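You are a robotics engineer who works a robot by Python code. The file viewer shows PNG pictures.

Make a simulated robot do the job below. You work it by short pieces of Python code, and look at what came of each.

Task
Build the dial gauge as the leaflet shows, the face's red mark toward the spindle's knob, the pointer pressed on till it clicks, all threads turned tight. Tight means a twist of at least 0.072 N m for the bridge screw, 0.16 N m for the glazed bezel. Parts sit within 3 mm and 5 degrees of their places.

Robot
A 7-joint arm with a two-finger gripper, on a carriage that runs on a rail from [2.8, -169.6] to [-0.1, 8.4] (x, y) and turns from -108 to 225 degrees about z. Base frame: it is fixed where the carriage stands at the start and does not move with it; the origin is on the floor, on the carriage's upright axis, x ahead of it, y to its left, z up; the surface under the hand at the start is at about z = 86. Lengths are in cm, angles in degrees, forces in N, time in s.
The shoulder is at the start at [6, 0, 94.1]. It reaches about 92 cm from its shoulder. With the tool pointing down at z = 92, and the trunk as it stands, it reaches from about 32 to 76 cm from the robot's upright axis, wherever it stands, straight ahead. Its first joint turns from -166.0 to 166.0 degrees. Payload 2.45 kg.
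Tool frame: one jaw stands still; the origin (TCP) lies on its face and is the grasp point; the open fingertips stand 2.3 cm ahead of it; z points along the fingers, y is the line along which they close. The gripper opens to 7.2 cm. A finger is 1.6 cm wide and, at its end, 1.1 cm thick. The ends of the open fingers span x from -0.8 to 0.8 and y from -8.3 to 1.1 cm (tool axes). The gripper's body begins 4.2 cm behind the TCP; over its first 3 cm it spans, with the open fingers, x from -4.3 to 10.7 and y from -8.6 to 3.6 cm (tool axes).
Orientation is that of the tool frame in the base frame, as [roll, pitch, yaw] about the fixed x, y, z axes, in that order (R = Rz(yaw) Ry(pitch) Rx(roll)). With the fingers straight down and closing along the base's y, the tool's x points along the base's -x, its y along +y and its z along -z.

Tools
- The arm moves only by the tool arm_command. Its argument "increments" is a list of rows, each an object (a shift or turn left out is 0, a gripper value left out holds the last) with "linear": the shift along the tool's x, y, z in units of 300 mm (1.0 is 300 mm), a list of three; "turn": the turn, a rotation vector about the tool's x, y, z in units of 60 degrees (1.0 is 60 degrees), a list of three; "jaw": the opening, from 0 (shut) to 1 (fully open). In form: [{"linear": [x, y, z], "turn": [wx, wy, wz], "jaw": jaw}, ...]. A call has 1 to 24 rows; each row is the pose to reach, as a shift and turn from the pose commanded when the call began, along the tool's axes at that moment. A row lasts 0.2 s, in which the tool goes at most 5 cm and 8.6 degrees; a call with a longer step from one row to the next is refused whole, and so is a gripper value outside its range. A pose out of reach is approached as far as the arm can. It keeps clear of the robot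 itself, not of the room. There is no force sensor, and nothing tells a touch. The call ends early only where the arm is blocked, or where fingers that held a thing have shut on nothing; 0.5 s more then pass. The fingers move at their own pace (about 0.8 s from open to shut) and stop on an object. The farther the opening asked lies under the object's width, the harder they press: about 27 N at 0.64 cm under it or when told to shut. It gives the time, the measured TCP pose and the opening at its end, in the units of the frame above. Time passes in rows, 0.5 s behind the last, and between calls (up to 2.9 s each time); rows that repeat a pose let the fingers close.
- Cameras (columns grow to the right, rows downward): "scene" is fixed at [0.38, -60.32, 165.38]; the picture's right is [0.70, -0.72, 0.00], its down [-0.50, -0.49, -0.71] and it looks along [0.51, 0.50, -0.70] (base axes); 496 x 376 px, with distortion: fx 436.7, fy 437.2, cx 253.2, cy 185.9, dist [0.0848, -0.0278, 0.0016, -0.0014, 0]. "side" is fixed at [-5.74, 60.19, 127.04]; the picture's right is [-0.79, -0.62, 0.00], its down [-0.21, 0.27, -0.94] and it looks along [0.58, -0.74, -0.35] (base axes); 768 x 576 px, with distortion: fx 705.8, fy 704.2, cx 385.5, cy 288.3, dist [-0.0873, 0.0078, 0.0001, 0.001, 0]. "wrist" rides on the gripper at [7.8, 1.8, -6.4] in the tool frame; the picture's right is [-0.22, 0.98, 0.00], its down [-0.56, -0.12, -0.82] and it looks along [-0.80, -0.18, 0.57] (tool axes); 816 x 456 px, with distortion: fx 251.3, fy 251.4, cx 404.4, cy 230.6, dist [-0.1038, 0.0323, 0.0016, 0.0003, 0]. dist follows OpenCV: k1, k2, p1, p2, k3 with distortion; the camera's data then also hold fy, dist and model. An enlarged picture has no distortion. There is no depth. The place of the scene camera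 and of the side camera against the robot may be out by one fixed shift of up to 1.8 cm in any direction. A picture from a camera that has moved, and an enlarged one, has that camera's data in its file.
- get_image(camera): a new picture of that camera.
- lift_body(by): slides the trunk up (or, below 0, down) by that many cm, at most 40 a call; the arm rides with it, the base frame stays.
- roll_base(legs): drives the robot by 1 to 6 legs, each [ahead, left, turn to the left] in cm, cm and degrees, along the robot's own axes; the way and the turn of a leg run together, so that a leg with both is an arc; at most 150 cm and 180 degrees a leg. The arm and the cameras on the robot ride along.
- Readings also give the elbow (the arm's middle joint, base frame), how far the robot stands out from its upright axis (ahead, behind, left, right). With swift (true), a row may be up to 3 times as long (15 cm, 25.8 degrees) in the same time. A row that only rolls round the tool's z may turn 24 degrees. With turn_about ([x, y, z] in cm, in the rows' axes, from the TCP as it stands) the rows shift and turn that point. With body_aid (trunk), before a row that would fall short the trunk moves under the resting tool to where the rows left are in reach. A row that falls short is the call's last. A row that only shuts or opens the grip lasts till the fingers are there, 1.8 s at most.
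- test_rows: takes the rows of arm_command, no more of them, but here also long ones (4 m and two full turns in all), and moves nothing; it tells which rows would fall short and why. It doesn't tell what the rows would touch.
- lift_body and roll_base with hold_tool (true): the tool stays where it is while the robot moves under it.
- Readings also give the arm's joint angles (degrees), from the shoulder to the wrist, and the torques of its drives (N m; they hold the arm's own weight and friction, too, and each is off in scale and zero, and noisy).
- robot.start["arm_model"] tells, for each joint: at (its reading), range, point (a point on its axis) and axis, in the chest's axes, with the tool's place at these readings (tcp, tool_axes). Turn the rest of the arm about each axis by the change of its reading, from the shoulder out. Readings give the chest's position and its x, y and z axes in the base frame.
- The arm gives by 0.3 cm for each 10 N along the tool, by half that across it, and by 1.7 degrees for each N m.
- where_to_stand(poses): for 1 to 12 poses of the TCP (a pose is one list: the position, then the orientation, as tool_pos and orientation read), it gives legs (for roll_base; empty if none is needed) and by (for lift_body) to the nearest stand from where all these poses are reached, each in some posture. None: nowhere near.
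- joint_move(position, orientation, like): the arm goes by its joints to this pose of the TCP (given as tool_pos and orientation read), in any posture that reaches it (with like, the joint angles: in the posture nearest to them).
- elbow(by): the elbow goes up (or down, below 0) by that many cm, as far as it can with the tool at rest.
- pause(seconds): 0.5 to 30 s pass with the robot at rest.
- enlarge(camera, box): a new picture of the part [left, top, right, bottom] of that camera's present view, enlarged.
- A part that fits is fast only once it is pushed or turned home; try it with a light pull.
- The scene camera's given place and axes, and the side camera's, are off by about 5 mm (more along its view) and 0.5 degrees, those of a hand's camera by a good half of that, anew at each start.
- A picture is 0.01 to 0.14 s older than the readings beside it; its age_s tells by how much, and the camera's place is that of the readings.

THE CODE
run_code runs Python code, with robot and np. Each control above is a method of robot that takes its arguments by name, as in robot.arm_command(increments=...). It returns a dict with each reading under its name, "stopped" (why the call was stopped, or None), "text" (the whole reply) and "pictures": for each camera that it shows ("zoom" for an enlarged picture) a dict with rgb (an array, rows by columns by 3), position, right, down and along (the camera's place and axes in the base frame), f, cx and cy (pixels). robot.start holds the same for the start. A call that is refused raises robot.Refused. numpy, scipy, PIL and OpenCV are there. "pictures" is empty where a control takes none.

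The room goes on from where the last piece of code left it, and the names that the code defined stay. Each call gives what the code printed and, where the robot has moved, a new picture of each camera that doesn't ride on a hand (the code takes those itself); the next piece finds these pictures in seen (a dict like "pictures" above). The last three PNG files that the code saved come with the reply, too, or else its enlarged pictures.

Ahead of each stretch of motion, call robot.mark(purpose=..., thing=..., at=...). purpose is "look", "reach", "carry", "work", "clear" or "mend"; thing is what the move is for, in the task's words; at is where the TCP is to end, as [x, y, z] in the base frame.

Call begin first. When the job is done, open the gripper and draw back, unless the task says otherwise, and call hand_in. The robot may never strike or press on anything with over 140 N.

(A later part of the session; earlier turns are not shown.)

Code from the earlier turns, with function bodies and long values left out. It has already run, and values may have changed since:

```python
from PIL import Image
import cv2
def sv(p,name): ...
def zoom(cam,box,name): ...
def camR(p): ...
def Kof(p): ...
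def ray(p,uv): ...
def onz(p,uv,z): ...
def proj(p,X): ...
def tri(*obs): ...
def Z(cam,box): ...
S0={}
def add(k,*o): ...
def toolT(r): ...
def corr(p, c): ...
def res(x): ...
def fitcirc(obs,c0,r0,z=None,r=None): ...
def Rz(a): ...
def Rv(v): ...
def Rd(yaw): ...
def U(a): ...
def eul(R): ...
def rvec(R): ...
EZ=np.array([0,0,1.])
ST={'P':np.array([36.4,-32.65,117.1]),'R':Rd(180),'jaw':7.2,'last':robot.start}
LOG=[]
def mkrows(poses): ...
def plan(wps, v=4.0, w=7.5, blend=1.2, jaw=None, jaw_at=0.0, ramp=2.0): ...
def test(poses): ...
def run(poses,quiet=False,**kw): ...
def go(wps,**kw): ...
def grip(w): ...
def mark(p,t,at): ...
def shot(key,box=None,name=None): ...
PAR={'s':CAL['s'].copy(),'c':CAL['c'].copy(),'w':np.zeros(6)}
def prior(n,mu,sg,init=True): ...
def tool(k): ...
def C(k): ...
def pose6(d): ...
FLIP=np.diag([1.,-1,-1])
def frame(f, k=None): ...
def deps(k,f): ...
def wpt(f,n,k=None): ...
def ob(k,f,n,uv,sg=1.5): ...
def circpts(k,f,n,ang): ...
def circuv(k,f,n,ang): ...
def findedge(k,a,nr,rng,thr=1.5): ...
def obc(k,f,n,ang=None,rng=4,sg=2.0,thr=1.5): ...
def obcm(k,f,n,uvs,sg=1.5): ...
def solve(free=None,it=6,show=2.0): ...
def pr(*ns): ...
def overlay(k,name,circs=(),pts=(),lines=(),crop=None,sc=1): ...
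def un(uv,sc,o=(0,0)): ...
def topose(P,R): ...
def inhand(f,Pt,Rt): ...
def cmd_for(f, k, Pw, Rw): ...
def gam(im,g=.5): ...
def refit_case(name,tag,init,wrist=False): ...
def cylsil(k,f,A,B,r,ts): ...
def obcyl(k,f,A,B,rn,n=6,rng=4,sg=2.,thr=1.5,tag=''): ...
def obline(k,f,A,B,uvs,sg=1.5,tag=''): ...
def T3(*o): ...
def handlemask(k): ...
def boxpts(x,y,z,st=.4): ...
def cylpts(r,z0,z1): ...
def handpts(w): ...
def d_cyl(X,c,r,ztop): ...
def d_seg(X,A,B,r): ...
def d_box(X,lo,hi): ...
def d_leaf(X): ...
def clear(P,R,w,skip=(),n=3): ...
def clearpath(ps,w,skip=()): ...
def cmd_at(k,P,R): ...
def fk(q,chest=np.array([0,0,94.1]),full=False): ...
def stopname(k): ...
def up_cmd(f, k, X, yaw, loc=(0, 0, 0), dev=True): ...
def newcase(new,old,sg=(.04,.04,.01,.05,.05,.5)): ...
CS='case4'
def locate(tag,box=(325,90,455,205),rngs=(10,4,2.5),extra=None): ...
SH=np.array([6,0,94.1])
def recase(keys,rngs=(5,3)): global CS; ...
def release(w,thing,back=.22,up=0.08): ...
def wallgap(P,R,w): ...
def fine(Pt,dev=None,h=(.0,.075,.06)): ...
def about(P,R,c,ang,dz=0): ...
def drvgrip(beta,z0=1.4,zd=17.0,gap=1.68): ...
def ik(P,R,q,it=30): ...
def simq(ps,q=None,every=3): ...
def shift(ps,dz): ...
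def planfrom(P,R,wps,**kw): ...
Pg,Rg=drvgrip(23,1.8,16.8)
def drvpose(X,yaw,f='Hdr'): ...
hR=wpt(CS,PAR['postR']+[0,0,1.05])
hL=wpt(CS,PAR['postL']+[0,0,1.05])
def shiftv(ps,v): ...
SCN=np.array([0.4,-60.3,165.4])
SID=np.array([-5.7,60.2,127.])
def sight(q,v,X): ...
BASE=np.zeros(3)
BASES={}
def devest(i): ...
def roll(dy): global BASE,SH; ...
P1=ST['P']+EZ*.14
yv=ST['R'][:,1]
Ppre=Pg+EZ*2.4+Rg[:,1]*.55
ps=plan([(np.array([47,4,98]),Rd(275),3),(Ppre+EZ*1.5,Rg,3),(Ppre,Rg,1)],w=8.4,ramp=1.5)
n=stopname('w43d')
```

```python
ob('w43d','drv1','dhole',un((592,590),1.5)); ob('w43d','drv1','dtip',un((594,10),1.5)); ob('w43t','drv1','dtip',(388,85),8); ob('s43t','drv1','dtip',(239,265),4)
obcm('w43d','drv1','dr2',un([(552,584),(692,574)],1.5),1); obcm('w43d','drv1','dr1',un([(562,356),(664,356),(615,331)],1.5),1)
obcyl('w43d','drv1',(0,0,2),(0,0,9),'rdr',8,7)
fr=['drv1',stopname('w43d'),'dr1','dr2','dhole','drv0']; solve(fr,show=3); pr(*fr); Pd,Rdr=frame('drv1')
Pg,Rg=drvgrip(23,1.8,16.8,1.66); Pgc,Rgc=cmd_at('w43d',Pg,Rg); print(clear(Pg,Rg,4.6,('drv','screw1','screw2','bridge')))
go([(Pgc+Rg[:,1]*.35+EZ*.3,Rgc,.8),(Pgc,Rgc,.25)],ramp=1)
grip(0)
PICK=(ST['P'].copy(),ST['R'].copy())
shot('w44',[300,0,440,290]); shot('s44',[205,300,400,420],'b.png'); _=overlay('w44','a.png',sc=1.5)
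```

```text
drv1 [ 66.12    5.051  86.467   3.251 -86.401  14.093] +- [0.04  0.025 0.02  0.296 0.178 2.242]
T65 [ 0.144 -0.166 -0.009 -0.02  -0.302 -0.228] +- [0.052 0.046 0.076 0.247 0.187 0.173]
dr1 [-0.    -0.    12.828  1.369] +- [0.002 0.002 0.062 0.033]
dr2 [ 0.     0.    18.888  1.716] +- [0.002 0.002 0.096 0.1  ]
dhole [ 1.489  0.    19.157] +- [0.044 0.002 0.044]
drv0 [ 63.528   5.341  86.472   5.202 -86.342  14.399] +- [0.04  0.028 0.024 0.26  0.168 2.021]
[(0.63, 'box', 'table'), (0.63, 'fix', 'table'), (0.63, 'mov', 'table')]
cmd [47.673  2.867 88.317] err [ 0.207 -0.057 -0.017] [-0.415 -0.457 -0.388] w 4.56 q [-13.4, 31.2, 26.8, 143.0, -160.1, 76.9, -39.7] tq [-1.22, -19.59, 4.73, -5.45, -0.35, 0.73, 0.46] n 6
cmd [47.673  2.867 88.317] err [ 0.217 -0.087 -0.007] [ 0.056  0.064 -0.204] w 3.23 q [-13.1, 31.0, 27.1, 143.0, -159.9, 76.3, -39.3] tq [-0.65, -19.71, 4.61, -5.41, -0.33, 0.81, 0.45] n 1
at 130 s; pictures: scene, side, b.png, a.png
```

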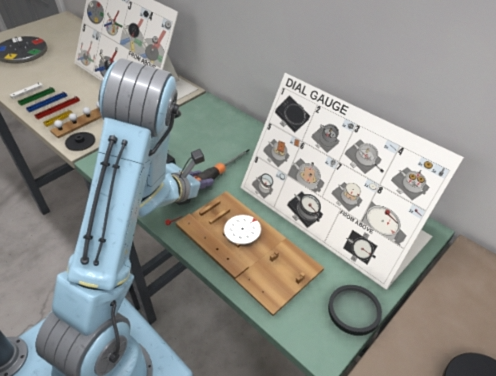

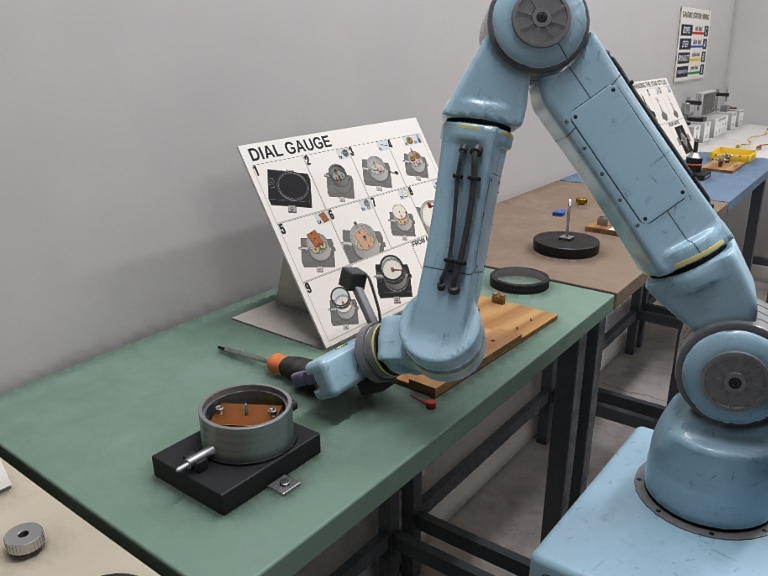

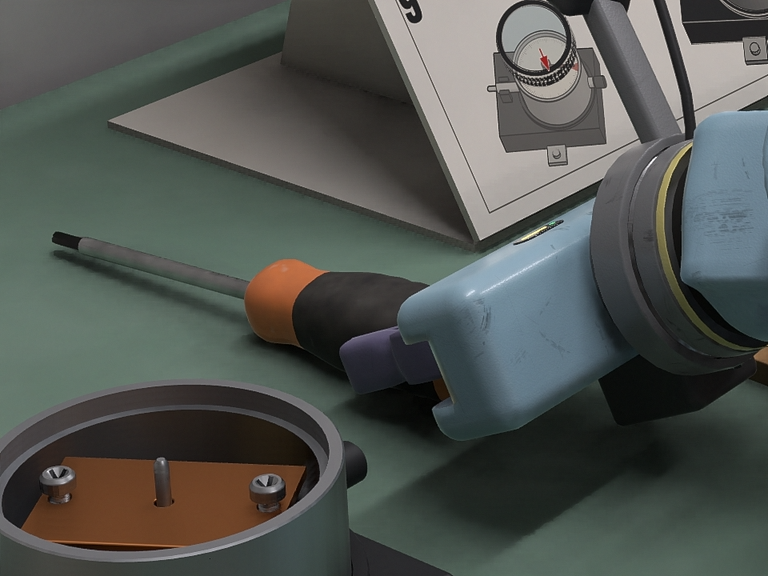

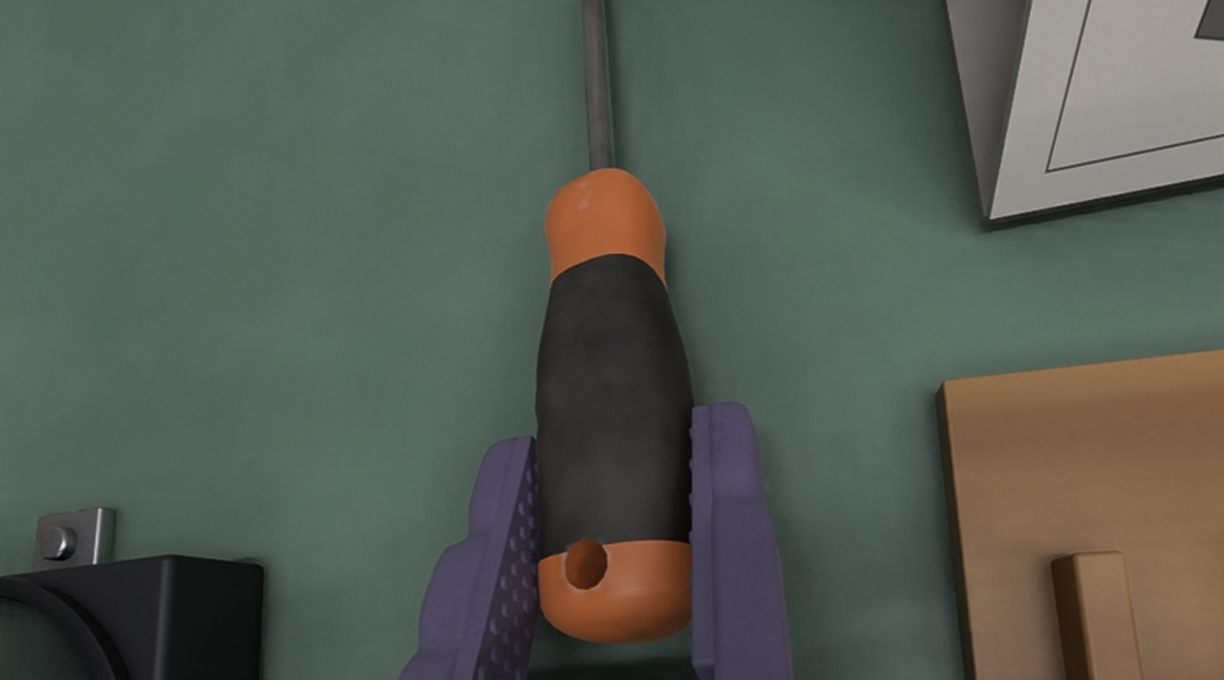

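```python
prior('Hdr',topose(Rg.T@(Pd-Pg)+[0,.04,0],FLIP@Rg.T@Rdr),[.5,.5,.3,2,2,10]); PAR['Hdr']=topose(Rg.T@(Pd-Pg)+[0,.04,0],FLIP@Rg.T@Rdr)
def drvpose(X,ang,k=None):
    # tip at X, axis upright, the vane (hole side) at azimuth ang
    Ph,Rh=pose6(PAR['Hdr']); Rt=Rz(ang)@(FLIP@Rh).T; Pt=X-Rt@Ph
    return cmd_at(k,Pt,Rt) if k else (Pt,Rt)
print(eul(drvpose(hR,11)[1]))
a=drvpose(hR+EZ*3.5+[.2,-16,0],-20)
mark('carry','screwdriver',drvpose(hR,11)[0])
ps=plan([(ST['P']+EZ*1.5,None,1),(ST['P']+EZ*6,None,2.5),(a[0],a[1],3)],w=7.5,ramp=1.5)
print(min((P+R@PAR['Hdr'][:3])[2] for P,R,_ in ps[2:]),test(ps)); run(ps)
shot('s45',[260,130,440,350]); shot('c45',[120,90,240,190]); shot('w45',[300,0,440,290])
ll=[('Hdr',(0,0,0),(0,0,10))]
overlay('s45','a.png',lines=ll); overlay('c45','b.png',lines=ll,sc=1.5); _=overlay('w45','c.png',[('Hdr','dr1'),('Hdr','dr2')],[('Hdr','dhole')],[('Hdr',(0,0,4),(0,0,10))],sc=1.3)
```

```text
[180.     23.     -0.938]
89.75168234513124 every row is in reach
cmd [ 40.79    0.72  113.748] err [0.06  0.04  0.032] [ 0.076 -0.401 -0.178] w 3.23 q [21.4, 12.2, 47.6, 93.3, -25.2, 110.1, -158.0] tq [-1.61, -14.34, 4.65, -13.57, 0.28, 0.14, 0.26] n 17
at 134 s; pictures: scene, side, a.png, b.png, c.png
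```

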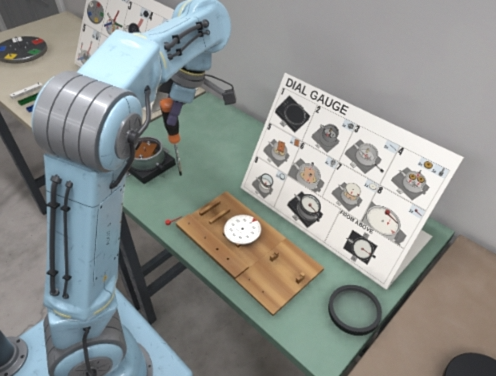

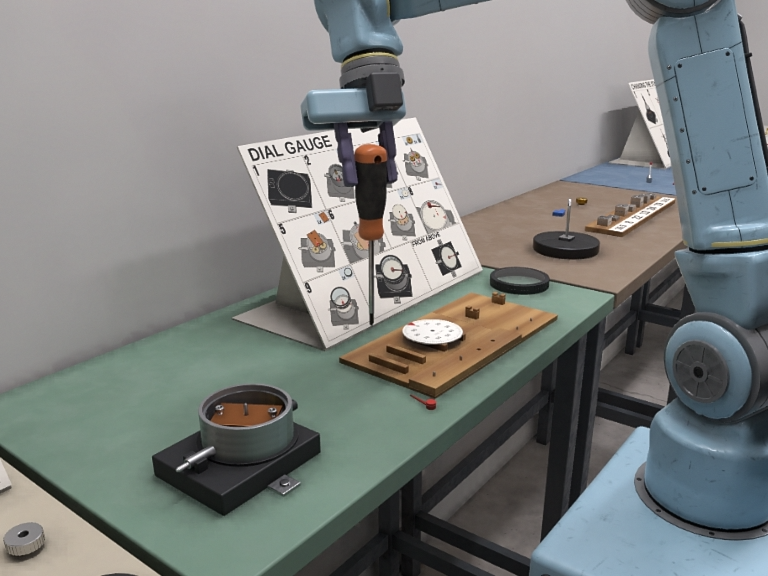

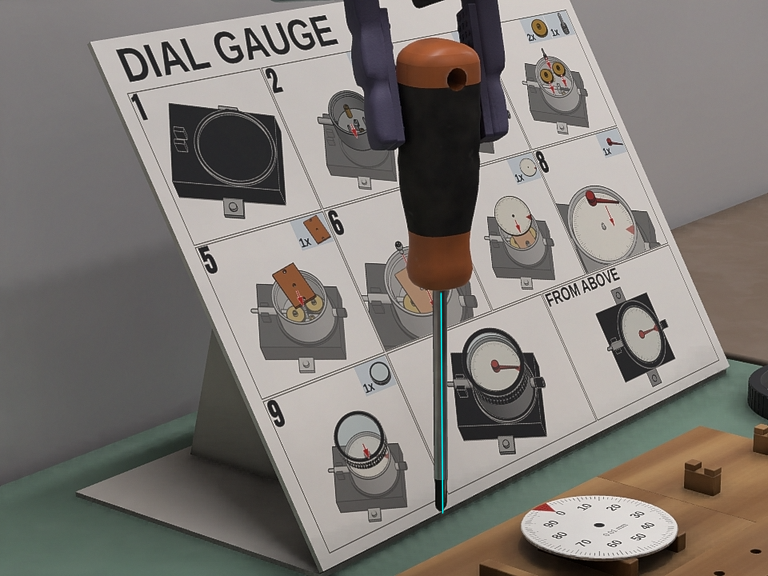

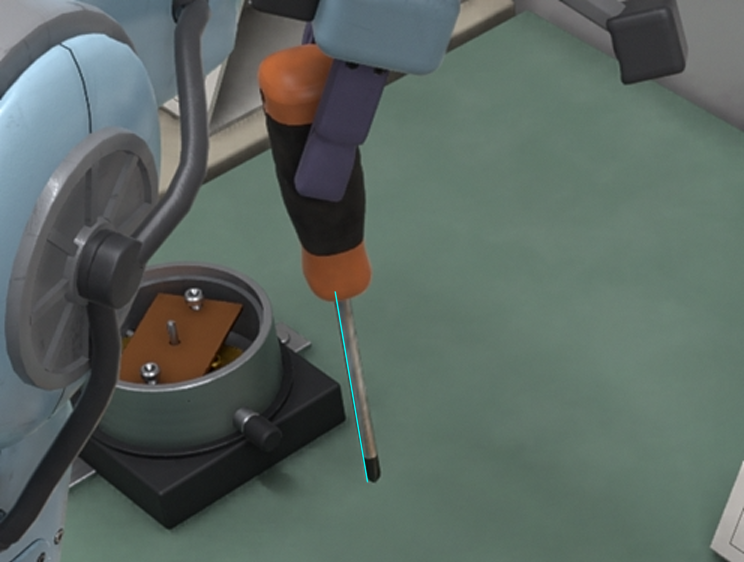

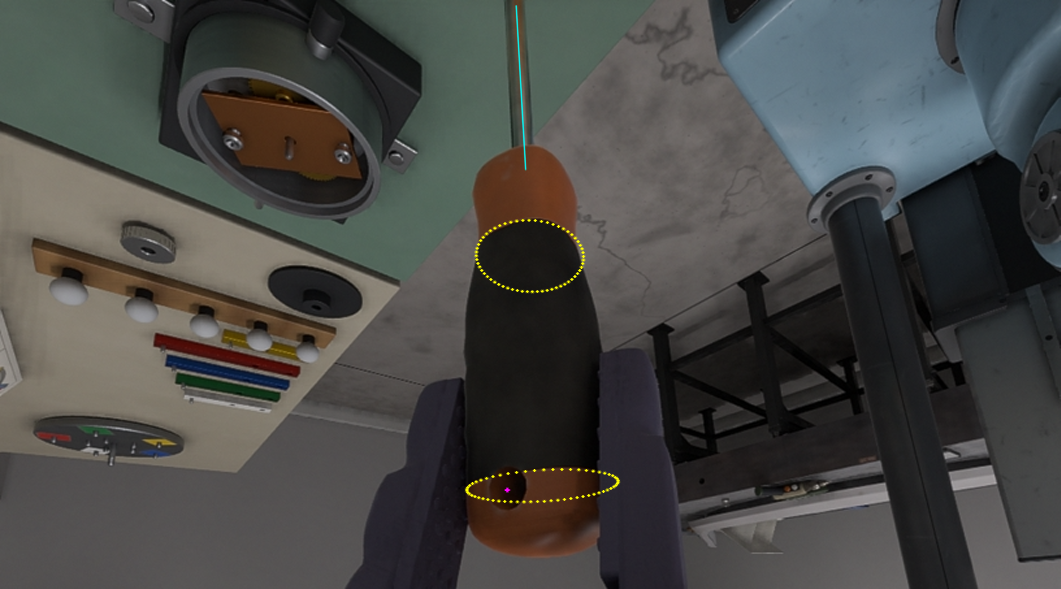

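```python
def zoomat(key,X,wpx,name=None):
    base={'s':'s_full','c':'c_full'}[key[0]]; u,v=proj(corr(S0[base],PAR[key[0]]),X); h=wpx*.75
    return shot(key,[u-wpx/2,v-h/2,u+wpx/2,v+h/2],name)
S0['s_full']=robot.start['pictures']['side']; S0['c_full']=robot.start['pictures']['scene']
zoomat('s45t',wpt('Hdr',(0,0,4.5)),130); zoomat('c45t',wpt('Hdr',(0,0,4.5)),70)
ob('s45','Hdr','dtip',(441,511)); ob('c45','Hdr','dtip',un((374,480),1.5)); obline('c45','Hdr',(0,0,0),(0,0,10),un([(344,305)],1.5),1); ob('w45','Hdr','dhole',un((508,490),1.3))
solve(['Hdr',stopname('w45')])
for _ in range(2):
    obcyl('s45t','Hdr',(0,0,2),(0,0,9),'rdr',8,5); obcyl('c45t','Hdr',(0,0,2),(0,0,8),'rdr',8,4); obcyl('w45','Hdr',(0,0,4.5),(0,0,8.5),'rdr',6,4); solve(['Hdr',stopname('w45')])
pr('Hdr',stopname('w45'))
roll(16)
a=drvpose(hR+EZ*1.2,11)
ps=plan([(a[0]+EZ*1.5,a[1],1.5),(a[0],a[1],.7)],w=8,ramp=1.2); print(test(ps)); run(ps)
def lookdrv(tag,X):
    zoomat('s'+tag,X+EZ*4,150); zoomat('c'+tag,X+EZ*4,70); zoomat('s'+tag+'z',X+EZ*.5,50); zoomat('c'+tag+'z',X+EZ*.5,32)
    ll=[('Hdr',(0,0,0),(0,0,10))]
    overlay('s'+tag+'z','a.png',pts=[('Hdr','dtip'),('Hdr',(0,0,1)),('W',X)]); overlay('c'+tag+'z','b.png',pts=[('Hdr','dtip'),('Hdr',(0,0,1)),('W',X)],sc=1.5); overlay('c'+tag,'c.png',[(CS,'rimi')],lines=ll,sc=1.5)
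lookdrv('46',hR)
```

```text
Hdr [  6.79   -1.595  17.144  -0.035 -23.412   9.635] +- [0.068 0.04  0.043 0.283 0.408 2.893]
T68 [-0.129  0.032 -0.009  0.009 -0.222 -0.135] +- [0.032 0.035 0.036 0.113 0.111 0.12 ]
rolled [-0.28 15.71  0.  ] [0.2, 0.01, -0.2] None 135.9 [-0.094  0.002 -0.042 -0.089 -0.347 -0.205]
every row is in reach
cmd [ 41.469  16.875 111.42 ] err [0.111 0.095 0.11 ] [-0.21  -0.416 -0.579] w 3.23 q [29.2, 33.7, 82.1, 90.2, -57.9, 123.2, -168.7] tq [-1.07, -17.54, 9.46, -10.87, 0.33, 0.22, 0.23] n 8
at 138 s; pictures: scene, side, a.png, b.png, c.png
```

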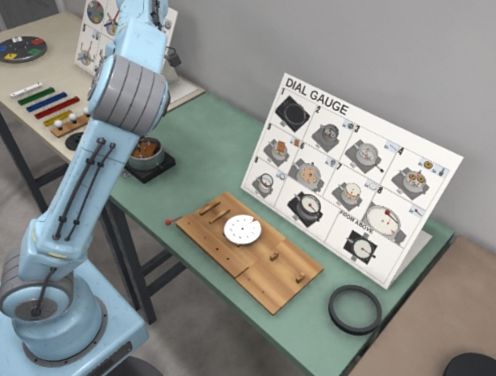

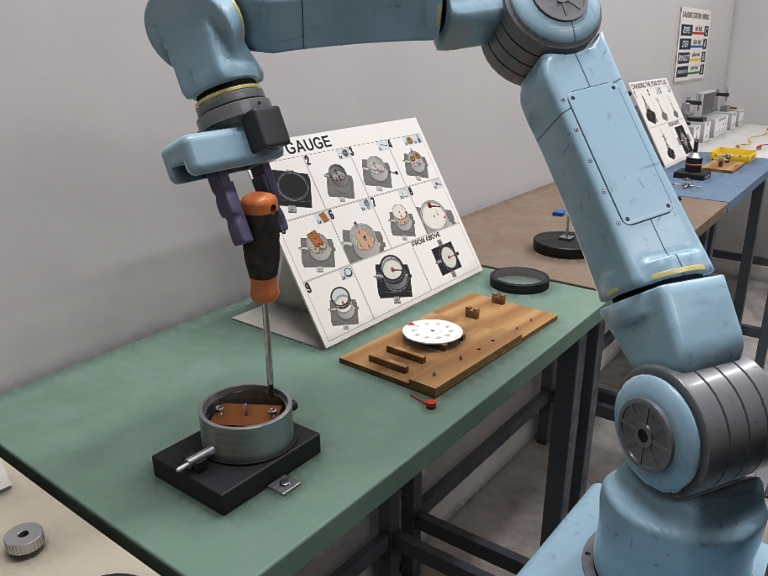

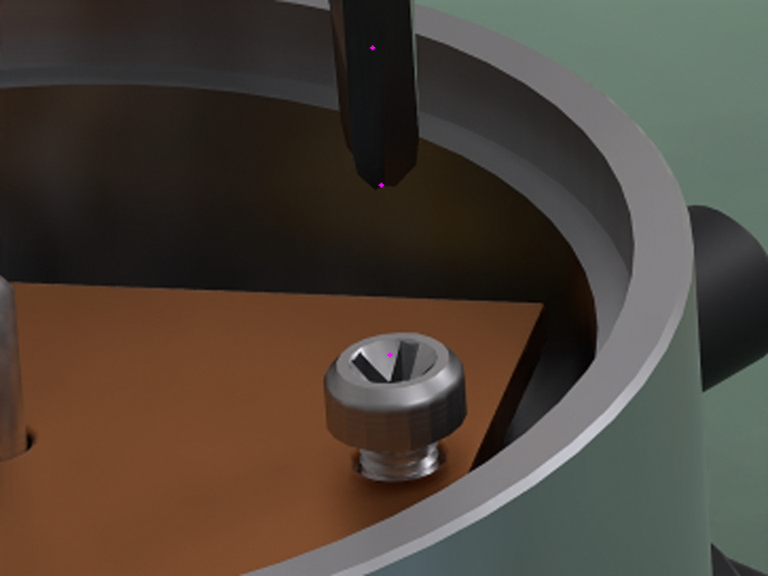

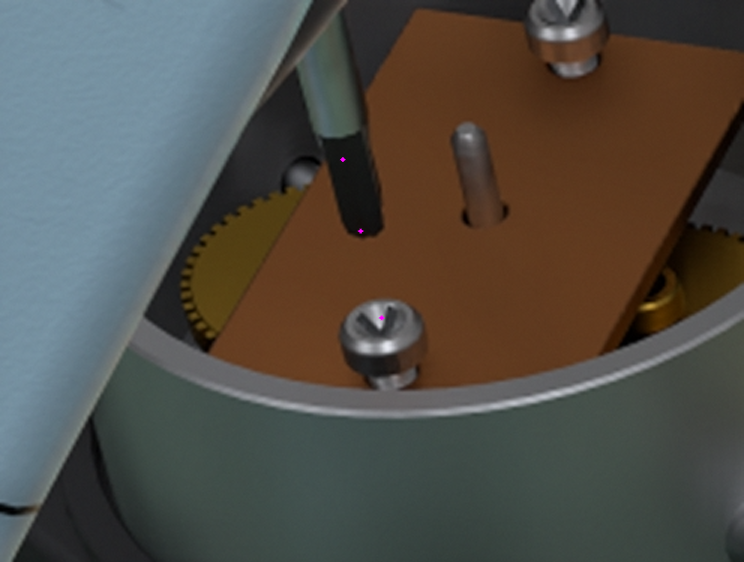

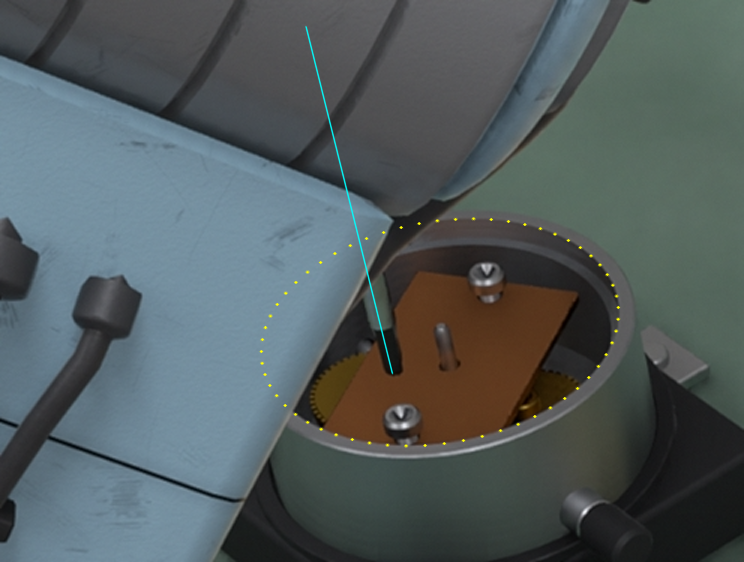

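```python
tip,e1=T3(('s46z',(385,184)),('c46z',un((366,231),1.5))); scR,e2=T3(('s46z',(393,358)),('c46z',un((381,321),1.5))); print(tip,e1,scR,e2,wpt('Hdr','dtip','s46z'))
def slots(k,c,uvs):
    X=onz(C(k),uvs,c[2]-.02).reshape(-1,3)-c; return np.degrees(np.arctan2(X[:,1],X[:,0]))%90,np.linalg.norm(X[:,:2],axis=1)
print(slots('s46z',scR,[(357,355),(409,341)]))
r=robot.enlarge(camera='scene',box=[100,100,120,115]); print(r.keys())
for i in range(3):
    r=robot.get_image(camera='scene'); print(r.get('joint torques'),r.get('clock'))
Image.fromarray(gam(S0['s46z']['rgb'][:260,280:480],.4)).resize((600,780),Image.BICUBIC).save('a.png')
```

```text
[40.872 18.402 93.02 ] [0.016 0.016] [40.832 18.452 91.762] [0.002 0.002] [40.841 18.451 93.035]
(array([20.426, 24.248]), array([0.262, 0.266]))
dict_keys(['stopped', 'text', '15.97 times; it has an f, cx and cy of its own', 'pictures'])
None None
None None
None None
at 138 s; pictures: a.png
```

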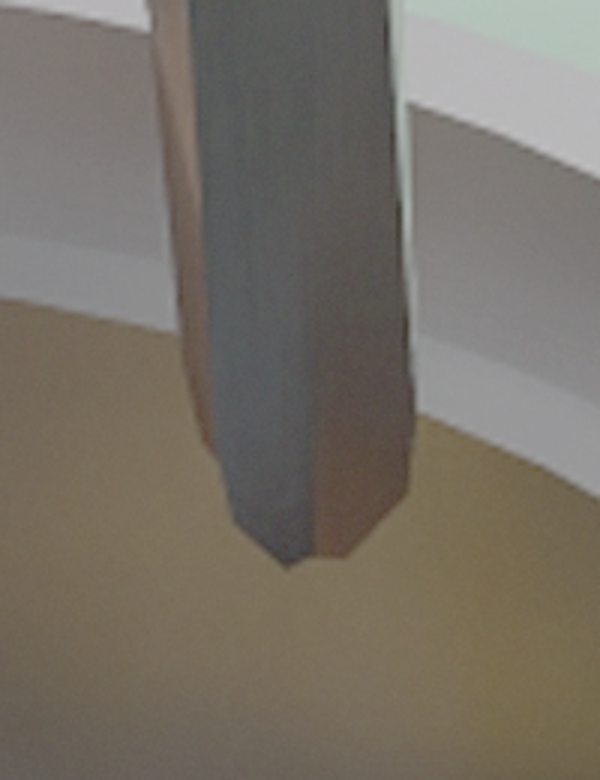

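```python
ob('s46z','Hdr','dtip',(385,184),3); ob('c46z','Hdr','dtip',un((366,231),1.5),2); obcyl('s46','Hdr',(0,0,2),(0,0,8.5),'rdr',8,4)
off=tip-wpt('Hdr','dtip')   # real tip minus commanded tip
a=drvpose(scR-off+EZ*.2,13); b=drvpose(scR-off-EZ*.4,13)
mark('work','bridge screw',b[0])
go([(a[0],a[1],.5),(b[0],b[1],.2)],ramp=1)
def lookdrv(tag,X,c=True):
    zoomat('s'+tag,X+EZ*4,150); zoomat('s'+tag+'z',X+EZ*.3,44); zoomat('c'+tag+'z',X+EZ*.5,32)
    Image.fromarray(gam(overlay('s'+tag+'z',None,pts=[('Hdr','dtip'),('Hdr',(0,0,1.35)),('W',X)]),.7)).save('a.png')
    if c: overlay('c'+tag+'z','b.png',pts=[('Hdr','dtip'),('Hdr',(0,0,1.35)),('W',X)],sc=1.2)
    print('tip-X',wpt('Hdr','dtip','s'+tag)-X,PAR[stopname('s'+tag)])
lookdrv('47',scR)
```

```text
cmd [ 41.485  16.948 109.762] err [0.055 0.122 0.188] [ 0.081 -0.408 -0.497] w 3.23 q [29.4, 37.3, 85.4, 92.2, -60.5, 122.1, -166.2] tq [-1.88, -16.97, 9.43, -8.08, 0.16, -0.2, 0.19] n 7
tip-X [-0.071  0.103 -0.256] [-0.156  0.024  0.176  0.031 -0.308 -0.282]
at 140 s; pictures: scene, side, a.png, b.png
```

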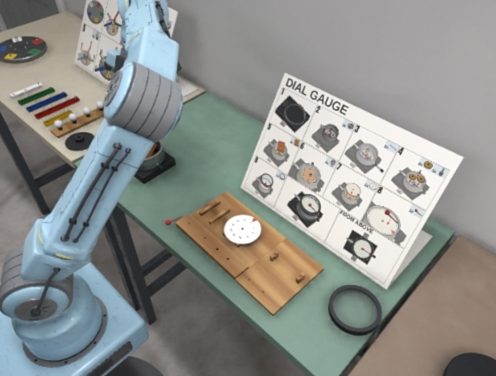

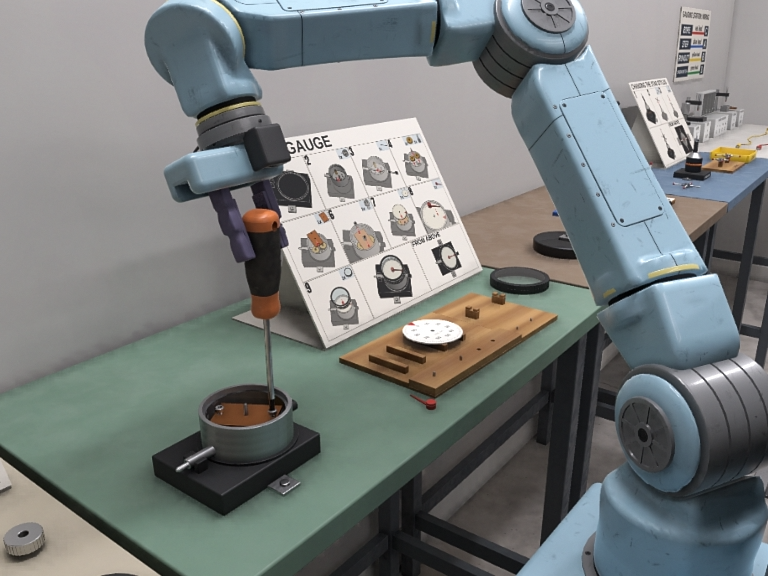

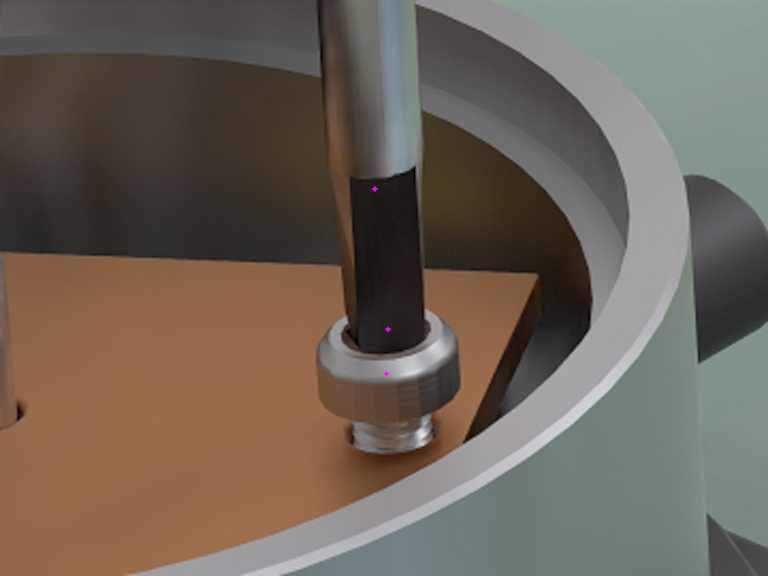

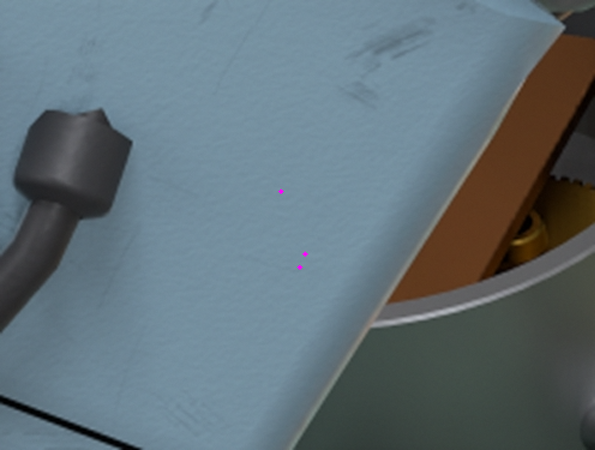

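```python
DR={'ang':13.,'X':scR-off-EZ*.4}
def turn(dang,dz=0.,dxy=(0,0),step=8.4,ramp=1.0,quiet=False):
    T=abs(dang)/step; n=int(np.ceil(T+ramp)); W=n-T; ps=[]; dX=np.r_[dxy,dz]
    for i in range(1,n+1):
        s=np.clip(i-np.linspace(0,W,21),0,T).mean()/T if i<n else 1.
        ps.append(drvpose(DR['X']+dX*s,DR['ang']+dang*s)+(None,))
    DR['ang']+=dang; DR['X']=DR['X']+dX
    return run(ps,quiet=quiet)
turn(-120,-.08)
lookdrv('48',scR)
```

```text
cmd [ 39.114  18.718 109.682] err [0.046 0.092 0.298] [ 0.165 -0.762 -0.138] w 3.23 q [89.3, 9.7, 120.4, 116.0, -9.8, 56.8, -51.5] tq [-1.81, 0.14, 3.75, -10.43, -0.09, 0.05, 0.2] n 16
tip-X [-0.007  0.17  -0.311] [-0.151  0.078  0.182  0.087 -0.513 -0.029]
at 143 s; pictures: scene, side, a.png, b.png
```

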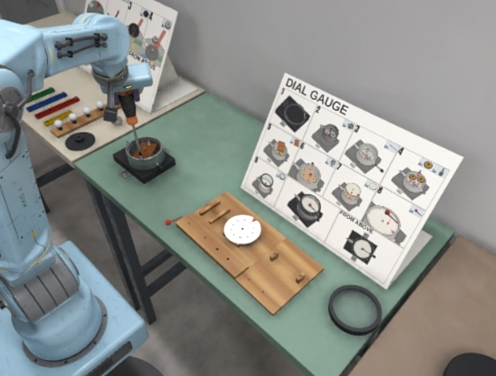

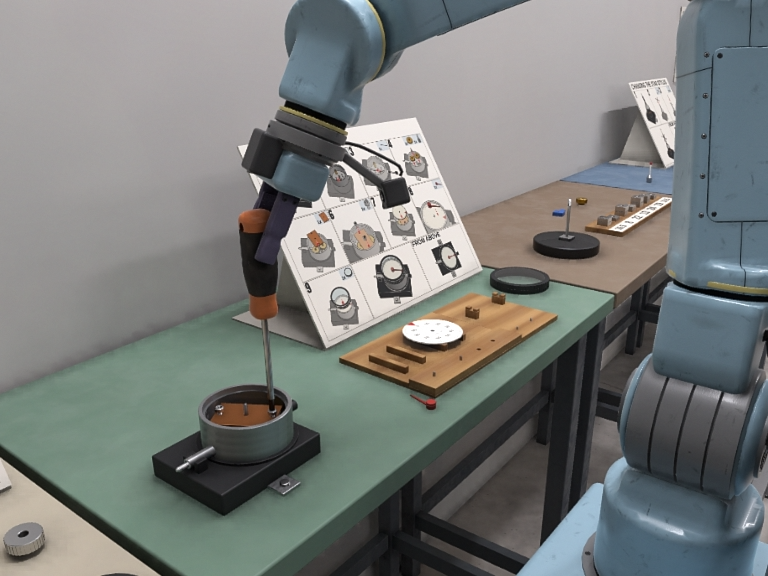

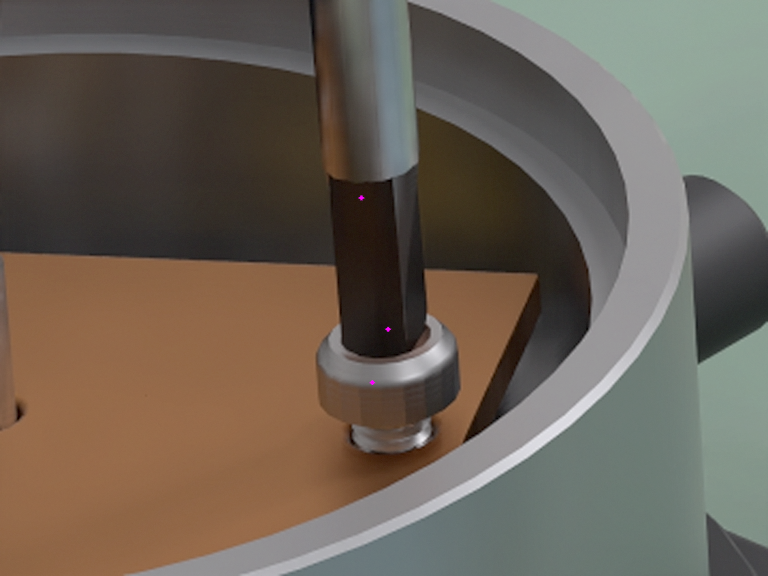

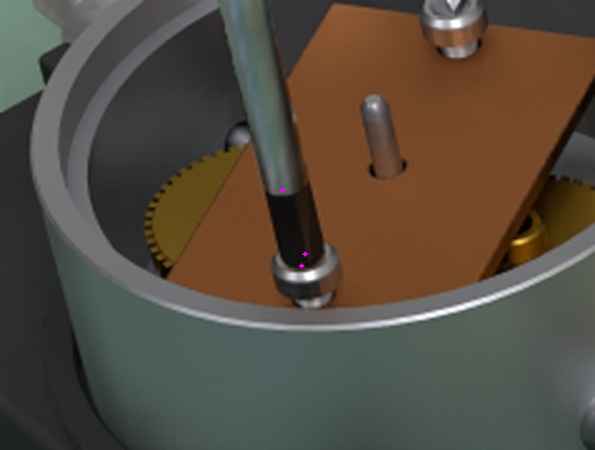

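```python
def headdrop(k0,k1,box=(330,385,450,440)):
    a=cv2.GaussianBlur(S0[k0]['rgb'].astype(np.float32).mean(2),(0,0),1); b=cv2.GaussianBlur(S0[k1]['rgb'].astype(np.float32).mean(2),(0,0),1)
    out=[]
    for im in (a,b):
        g=np.abs(np.gradient(im[:,375:400].mean(1))); out.append([i for i in range(340,470) if g[i]==g[i-4:i+5].max() and g[i]>3])
    return out
print(headdrop('s47z','s48z'), proj(C('s48z'),np.array([scR,scR-EZ*.1])), wpt('bg2','bE'))
cone=[drvpose(DR['X'],y)+(None,) for y in np.arange(-107,-340,-10.)]
simq(cone,every=2); print(test(cone))
for v in ([.26,-16,0],[0,0,14],[.26,-16,10]):
    print(v); q=np.array(ST['last']['joint angles'])
    for s in np.linspace(0,1,12): q=ik(ST['P']-s*np.array(v),ST['R'],q)
    q=simq(shiftv(cone,v),q,every=4)
    back=[drvpose(DR['X'],y)+(None,) for y in np.arange(-330,20,10.)]; simq(shiftv(back,v),q,every=5)
```

```text
[[354, 359, 378, 453], [357, 363, 383, 451]] [[387.598 328.743]
 [388.509 342.381]] [40.822 18.473 91.042]
0 [ 39.1  18.7 109.7] [ 89.  10. 120. 116. -10.  58. -52.]
2 [ 39.3  19.3 109.7] [ 98.   9. 132. 117. -17.  53. -23.]
4 [ 39.6  19.8 109.7] [104.   7. 140. 117. -27.  54.   5.]
6 [ 40.1  20.1 109.7] [106.   4. 144. 115. -35.  59.  29.]
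8 [ 40.7  20.2 109.7] [107.  -0. 146. 111. -41.  67.  48.]
10 [ 41.3  20.2 109.7] [108.  -5. 145. 107. -43.  76.  62.]
12 [ 41.8  19.9 109.7] [108.  -9. 143. 102. -43.  85.  73.]
14 [ 42.2  19.5 109.7] [110. -14. 140.  98. -42.  95.  82.]
16 [ 42.5  18.9 109.7] [112. -18. 136.  94. -40. 104.  90.]
18 [ 42.5  18.3 109.7] [114. -21. 133.  91. -38. 112.  99.]
20 [ 42.3  17.7 109.7] [115. -22. 129.  90. -34. 118. 110.]
22 [ 42.   17.3 109.7] [116. -23. 125.  91. -29. 123. 121.]
23 [ 41.7  17.1 109.7] [115. -24. 122.  91. -26. 124. 128.]
would fall short: row 19, 20, 21, 22, 23, 24 (row 19: joint 7 at its end (1 is at the shoulder); short by 0.1 cm and 49.0 degrees; another posture of the arm reaches the last pose; with body_aid the robot looks for a place from which the rows are in reach)
[0.26, -16, 0]
0 [ 38.9  34.7 109.7] [ 87. -13. 121. 102.  11.  61. -56.]
4 [ 39.4  35.8 109.7] [ 73. -23. 104. 100.   5.  61. -13.]
8 [ 40.5  36.2 109.7] [ 76. -40.  94.  90.   3.  80.  14.]
12 [ 41.6  35.9 109.7] [ 85. -51.  89.  78.  -5. 108.  34.]
16 [ 42.2  34.9 109.7] [ 96. -55.  90.  69. -20. 139.  49.]
20 [ 42.1  33.7 109.7] [102. -52.  95.  67. -38. 166.  64.]
23 [ 41.5  33.1 109.7] [103. -50.  96.  72. -44. 180.  79.]
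0 [ 41.7  33.2 109.7] [103. -50.  97.  71. -44. 177.  76.]
5 [ 42.3  34.5 109.7] [ 98. -56.  89.  67. -26. 151.  50.]
10 [ 41.6  35.8 109.7] [ 87. -55.  84.  78.  -3. 114.  30.]
15 [ 40.2  36.2 109.7] [ 74. -43.  89.  92.  10.  80.   2.]
20 [ 39.1  35.4 109.7] [ 73. -21. 103. 102.  12.  61. -35.]
25 [ 38.9  33.9 109.7] [ 98. -14. 127. 100.  15.  75. -94.]
30 [ 40.   32.9 109.7] [ 118.  -21.  143.   87.    1.  105. -153.]
34 [ 41.1  32.9 109.7] [ 128.  -27.  157.   76.  -22.  124. -194.]
[0, 0, 14]
0 [39.1 18.7 95.7] [ 99. -13. 114. 133.  41.  43. -99.]
4 [39.6 19.8 95.7] [ 78. -25.  94. 133.  46.  36. -56.]
8 [40.7 20.2 95.7] [ 78. -49.  84. 127.  41.  55. -20.]
12 [41.8 19.9 95.7] [ 86. -64.  79. 118.  27.  80.  12.]
16 [42.5 18.9 95.7] [ 95. -70.  78. 109.  13. 104.  37.]
20 [42.3 17.7 95.7] [103. -71.  78. 105.   1. 126.  57.]
23 [41.7 17.1 95.7] [107. -71.  78. 107.  -5. 141.  71.]
0 [41.9 17.2 95.7] [107. -71.  79. 106.  -4. 138.  68.]
5 [42.5 18.5 95.7] [ 98. -71.  78. 107.   9. 112.  43.]
10 [41.9 19.8 95.7] [ 86. -66.  79. 117.  26.  82.  13.]
15 [40.5 20.2 95.7] [ 77. -47.  85. 129.  43.  53. -28.]
20 [39.3 19.4 95.7] [ 84. -17. 101. 134.  45.  35. -74.]
25 [39.2 17.9 95.7] [ 113.  -15.  124.  128.   33.   58. -129.]
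30 [40.2 16.9 95.7] [ 129.  -21.  138.  117.   11.   81. -173.]
34 [41.4 16.9 95.7] [ 134.  -25.  148.  108.   -7.   89. -201.]
[0.26, -16, 10]
0 [38.9 34.7 99.7] [ 91. -20. 124. 114.  31.  47. -69.]
4 [39.4 35.8 99.7] [ 75. -34. 103. 112.  30.  49. -26.]
8 [40.5 36.2 99.7] [ 75. -52.  91. 102.  24.  71.   6.]
12 [41.6 35.9 99.7] [ 83. -63.  86.  91.  12.  98.  32.]
16 [42.2 34.9 99.7] [ 92. -66.  86.  82.  -1. 125.  52.]
20 [42.1 33.7 99.7] [ 99. -66.  87.  81. -12. 149.  70.]
23 [41.5 33.1 99.7] [100. -65.  86.  85. -16. 162.  84.]
0 [41.7 33.2 99.7] [100. -65.  86.  84. -16. 159.  81.]
5 [42.3 34.5 99.7] [ 95. -67.  85.  81.  -5. 134.  57.]
10 [41.6 35.8 99.7] [ 84. -64.  85.  90.  12. 101.  32.]
15 [40.2 36.2 99.7] [ 74. -52.  91. 104.  27.  68.  -2.]
20 [39.1 35.4 99.7] [ 78. -28. 109. 114.  33.  46. -45.]
25 [38.9 33.9 99.7] [ 104.  -19.  134.  111.   30.   59. -102.]
30 [40.  32.9 99.7] [ 122.  -25.  150.   99.   11.   86. -152.]
34 [41.1 32.9 99.7] [ 129.  -30.  161.   88.  -10.  102. -186.]
at 143 s; pictures: scene, side
```

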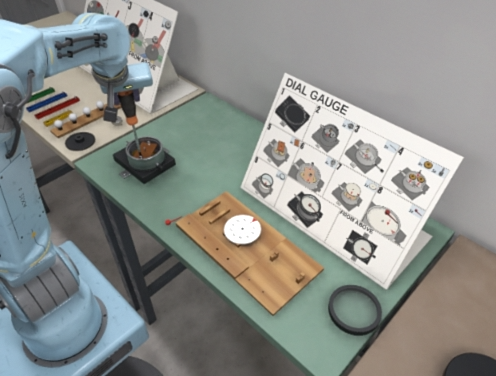

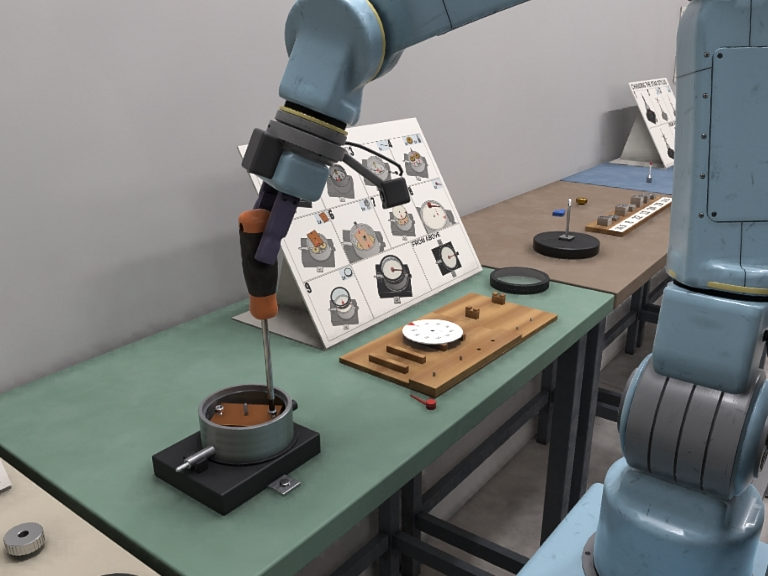

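```python
turn(-165,-.05,(0,-.03))
lookdrv('49',scR); print(headdrop('s47z','s49z'))
cone=[drvpose(DR['X'],y)+(None,) for y in np.arange(-277,-350,-7.)]; t_=test(cone); print(t_)
```

```text
cmd [ 42.501  18.732 109.632] err [ 0.079 -0.092  0.478] [ 0.061  0.234 -0.377] w 3.23 q [98.0, -27.7, 110.1, 92.2, -29.2, 106.7, 79.3] tq [-0.7, 14.43, -3.08, -10.08, -0.14, -0.4, 0.32] n 21
tip-X [-0.208  0.028 -0.278] [-0.125 -0.026  0.276  0.044  0.189 -0.169]
[[354, 359, 378, 453], [362, 368, 391, 453]]
every row is in reach
at 148 s; pictures: scene, side, a.png, b.png
```

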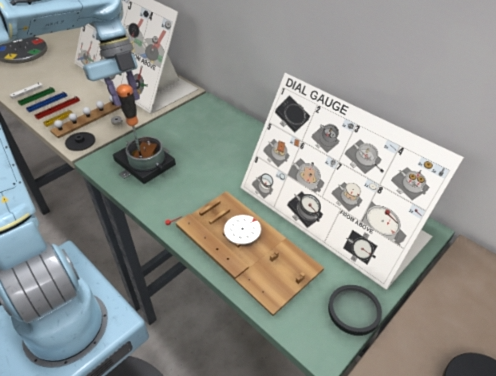

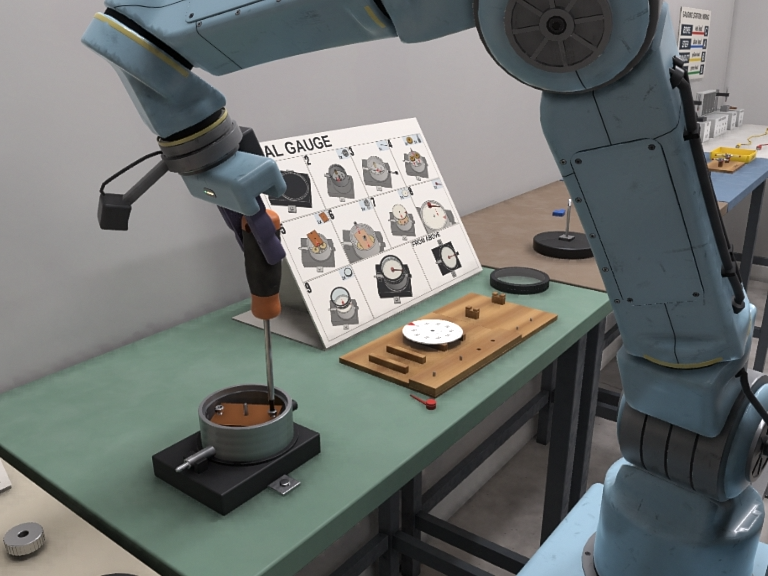

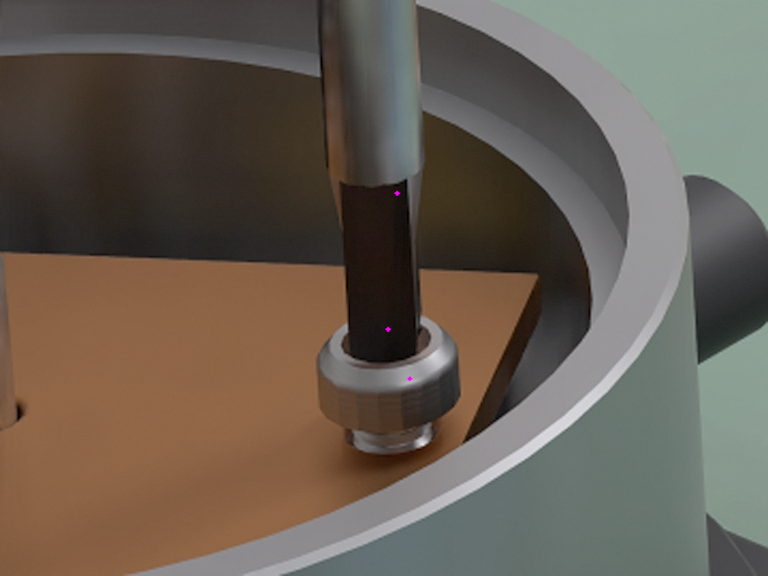

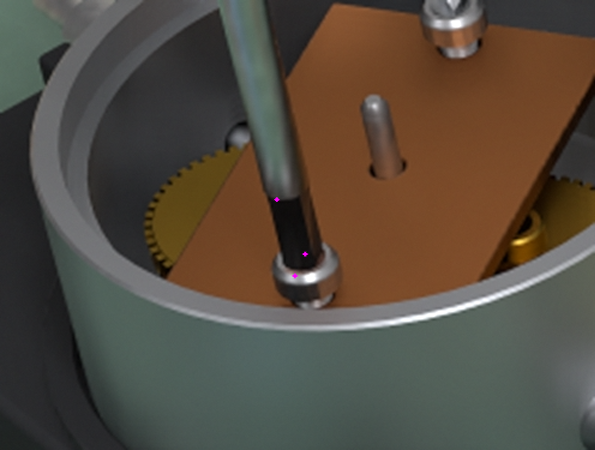

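```python
def stroke_rows(dang,dz=0.,dxy=(0,0),step=8.45,ramp=1.0):
    T=abs(dang)/step; n=int(np.ceil(T+ramp)); W=n-T; ps=[]; dX=np.r_[dxy,dz]
    for i in range(1,n+1):
        s=np.clip(i-np.linspace(0,W,21),0,T).mean()/T if i<n else 1.
        ps.append(drvpose(DR['X']+dX*s,DR['ang']+dang*s)+(None,))
    DR['ang']+=dang; DR['X']=DR['X']+dX; return ps
def lift_rows(h=2.0): return [drvpose(DR['X']+EZ*z,DR['ang']+1)+(None,) for z in (.3,.9,h-.3,h)]
run(stroke_rows(-75,.02)+lift_rows())
def jpath(P,R,like):
    q0=np.array(ST['last']['joint angles']); q1=ik(P-BASE,R,like); T=[]
    for s in np.linspace(0,1,21):
        Pf,Rf=fk(q0+s*(q1-q0)); T.append(Pf+BASE+Rf@PAR['Hdr'][:3])
    return q1,np.array(T)
a=drvpose(DR['X']+EZ*2,-76)
for like in ([85,-15,110,105,5,75,-90],[20,5,40,105,0,75,-90]):
    q1,T=jpath(*a,like); print(q1); print(T[::2].T)
lookdrv('50',scR); print(slots('s50z',scR-EZ*.08,[(357,355)]))
```

```text
cmd [ 41.512  16.93  111.652] err [0.188 0.09  0.118] [-0.187 -0.427 -0.279] w 3.23 q [106.3, -34.8, 96.9, 89.4, -25.3, 139.7, 110.9] tq [-0.22, 17.65, -5.27, -11.48, -0.08, 0.26, 0.16] n 14
[  88.467    1.063  107.127  108.331    0.69    80.04  -106.735]
[[40.881 39.209 36.647 33.787 31.315 29.848 29.778 31.192 33.854 37.272 40.811]
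 [18.535 21.146 22.768 23.047 22.018 20.081 17.886 16.153 15.494 16.261 18.487]
 [93.21  94.096 95.247 96.311 96.946 96.94  96.284 95.186 94.024 93.24  93.223]]
[  22.761   -0.392   40.208  108.321    1.801   80.837 -108.548]
[[ 40.881  38.815  35.773  32.51   29.857  28.483  28.728  30.551  33.578  37.218  40.811]
 [ 18.535  21.766  23.705  24.025  22.853  20.707  18.326  16.463  15.707  16.374  18.487]
 [ 93.21   95.76   98.177 100.079 101.187 101.376 100.69   99.3    97.448  95.366  93.223]]
tip-X [-0.016  0.046  1.473] [-0.091  0.053  0.019 -0.134 -0.292 -0.109]
(array([79.688]), array([0.24]))
at 151 s; pictures: scene, side, a.png, b.png
```

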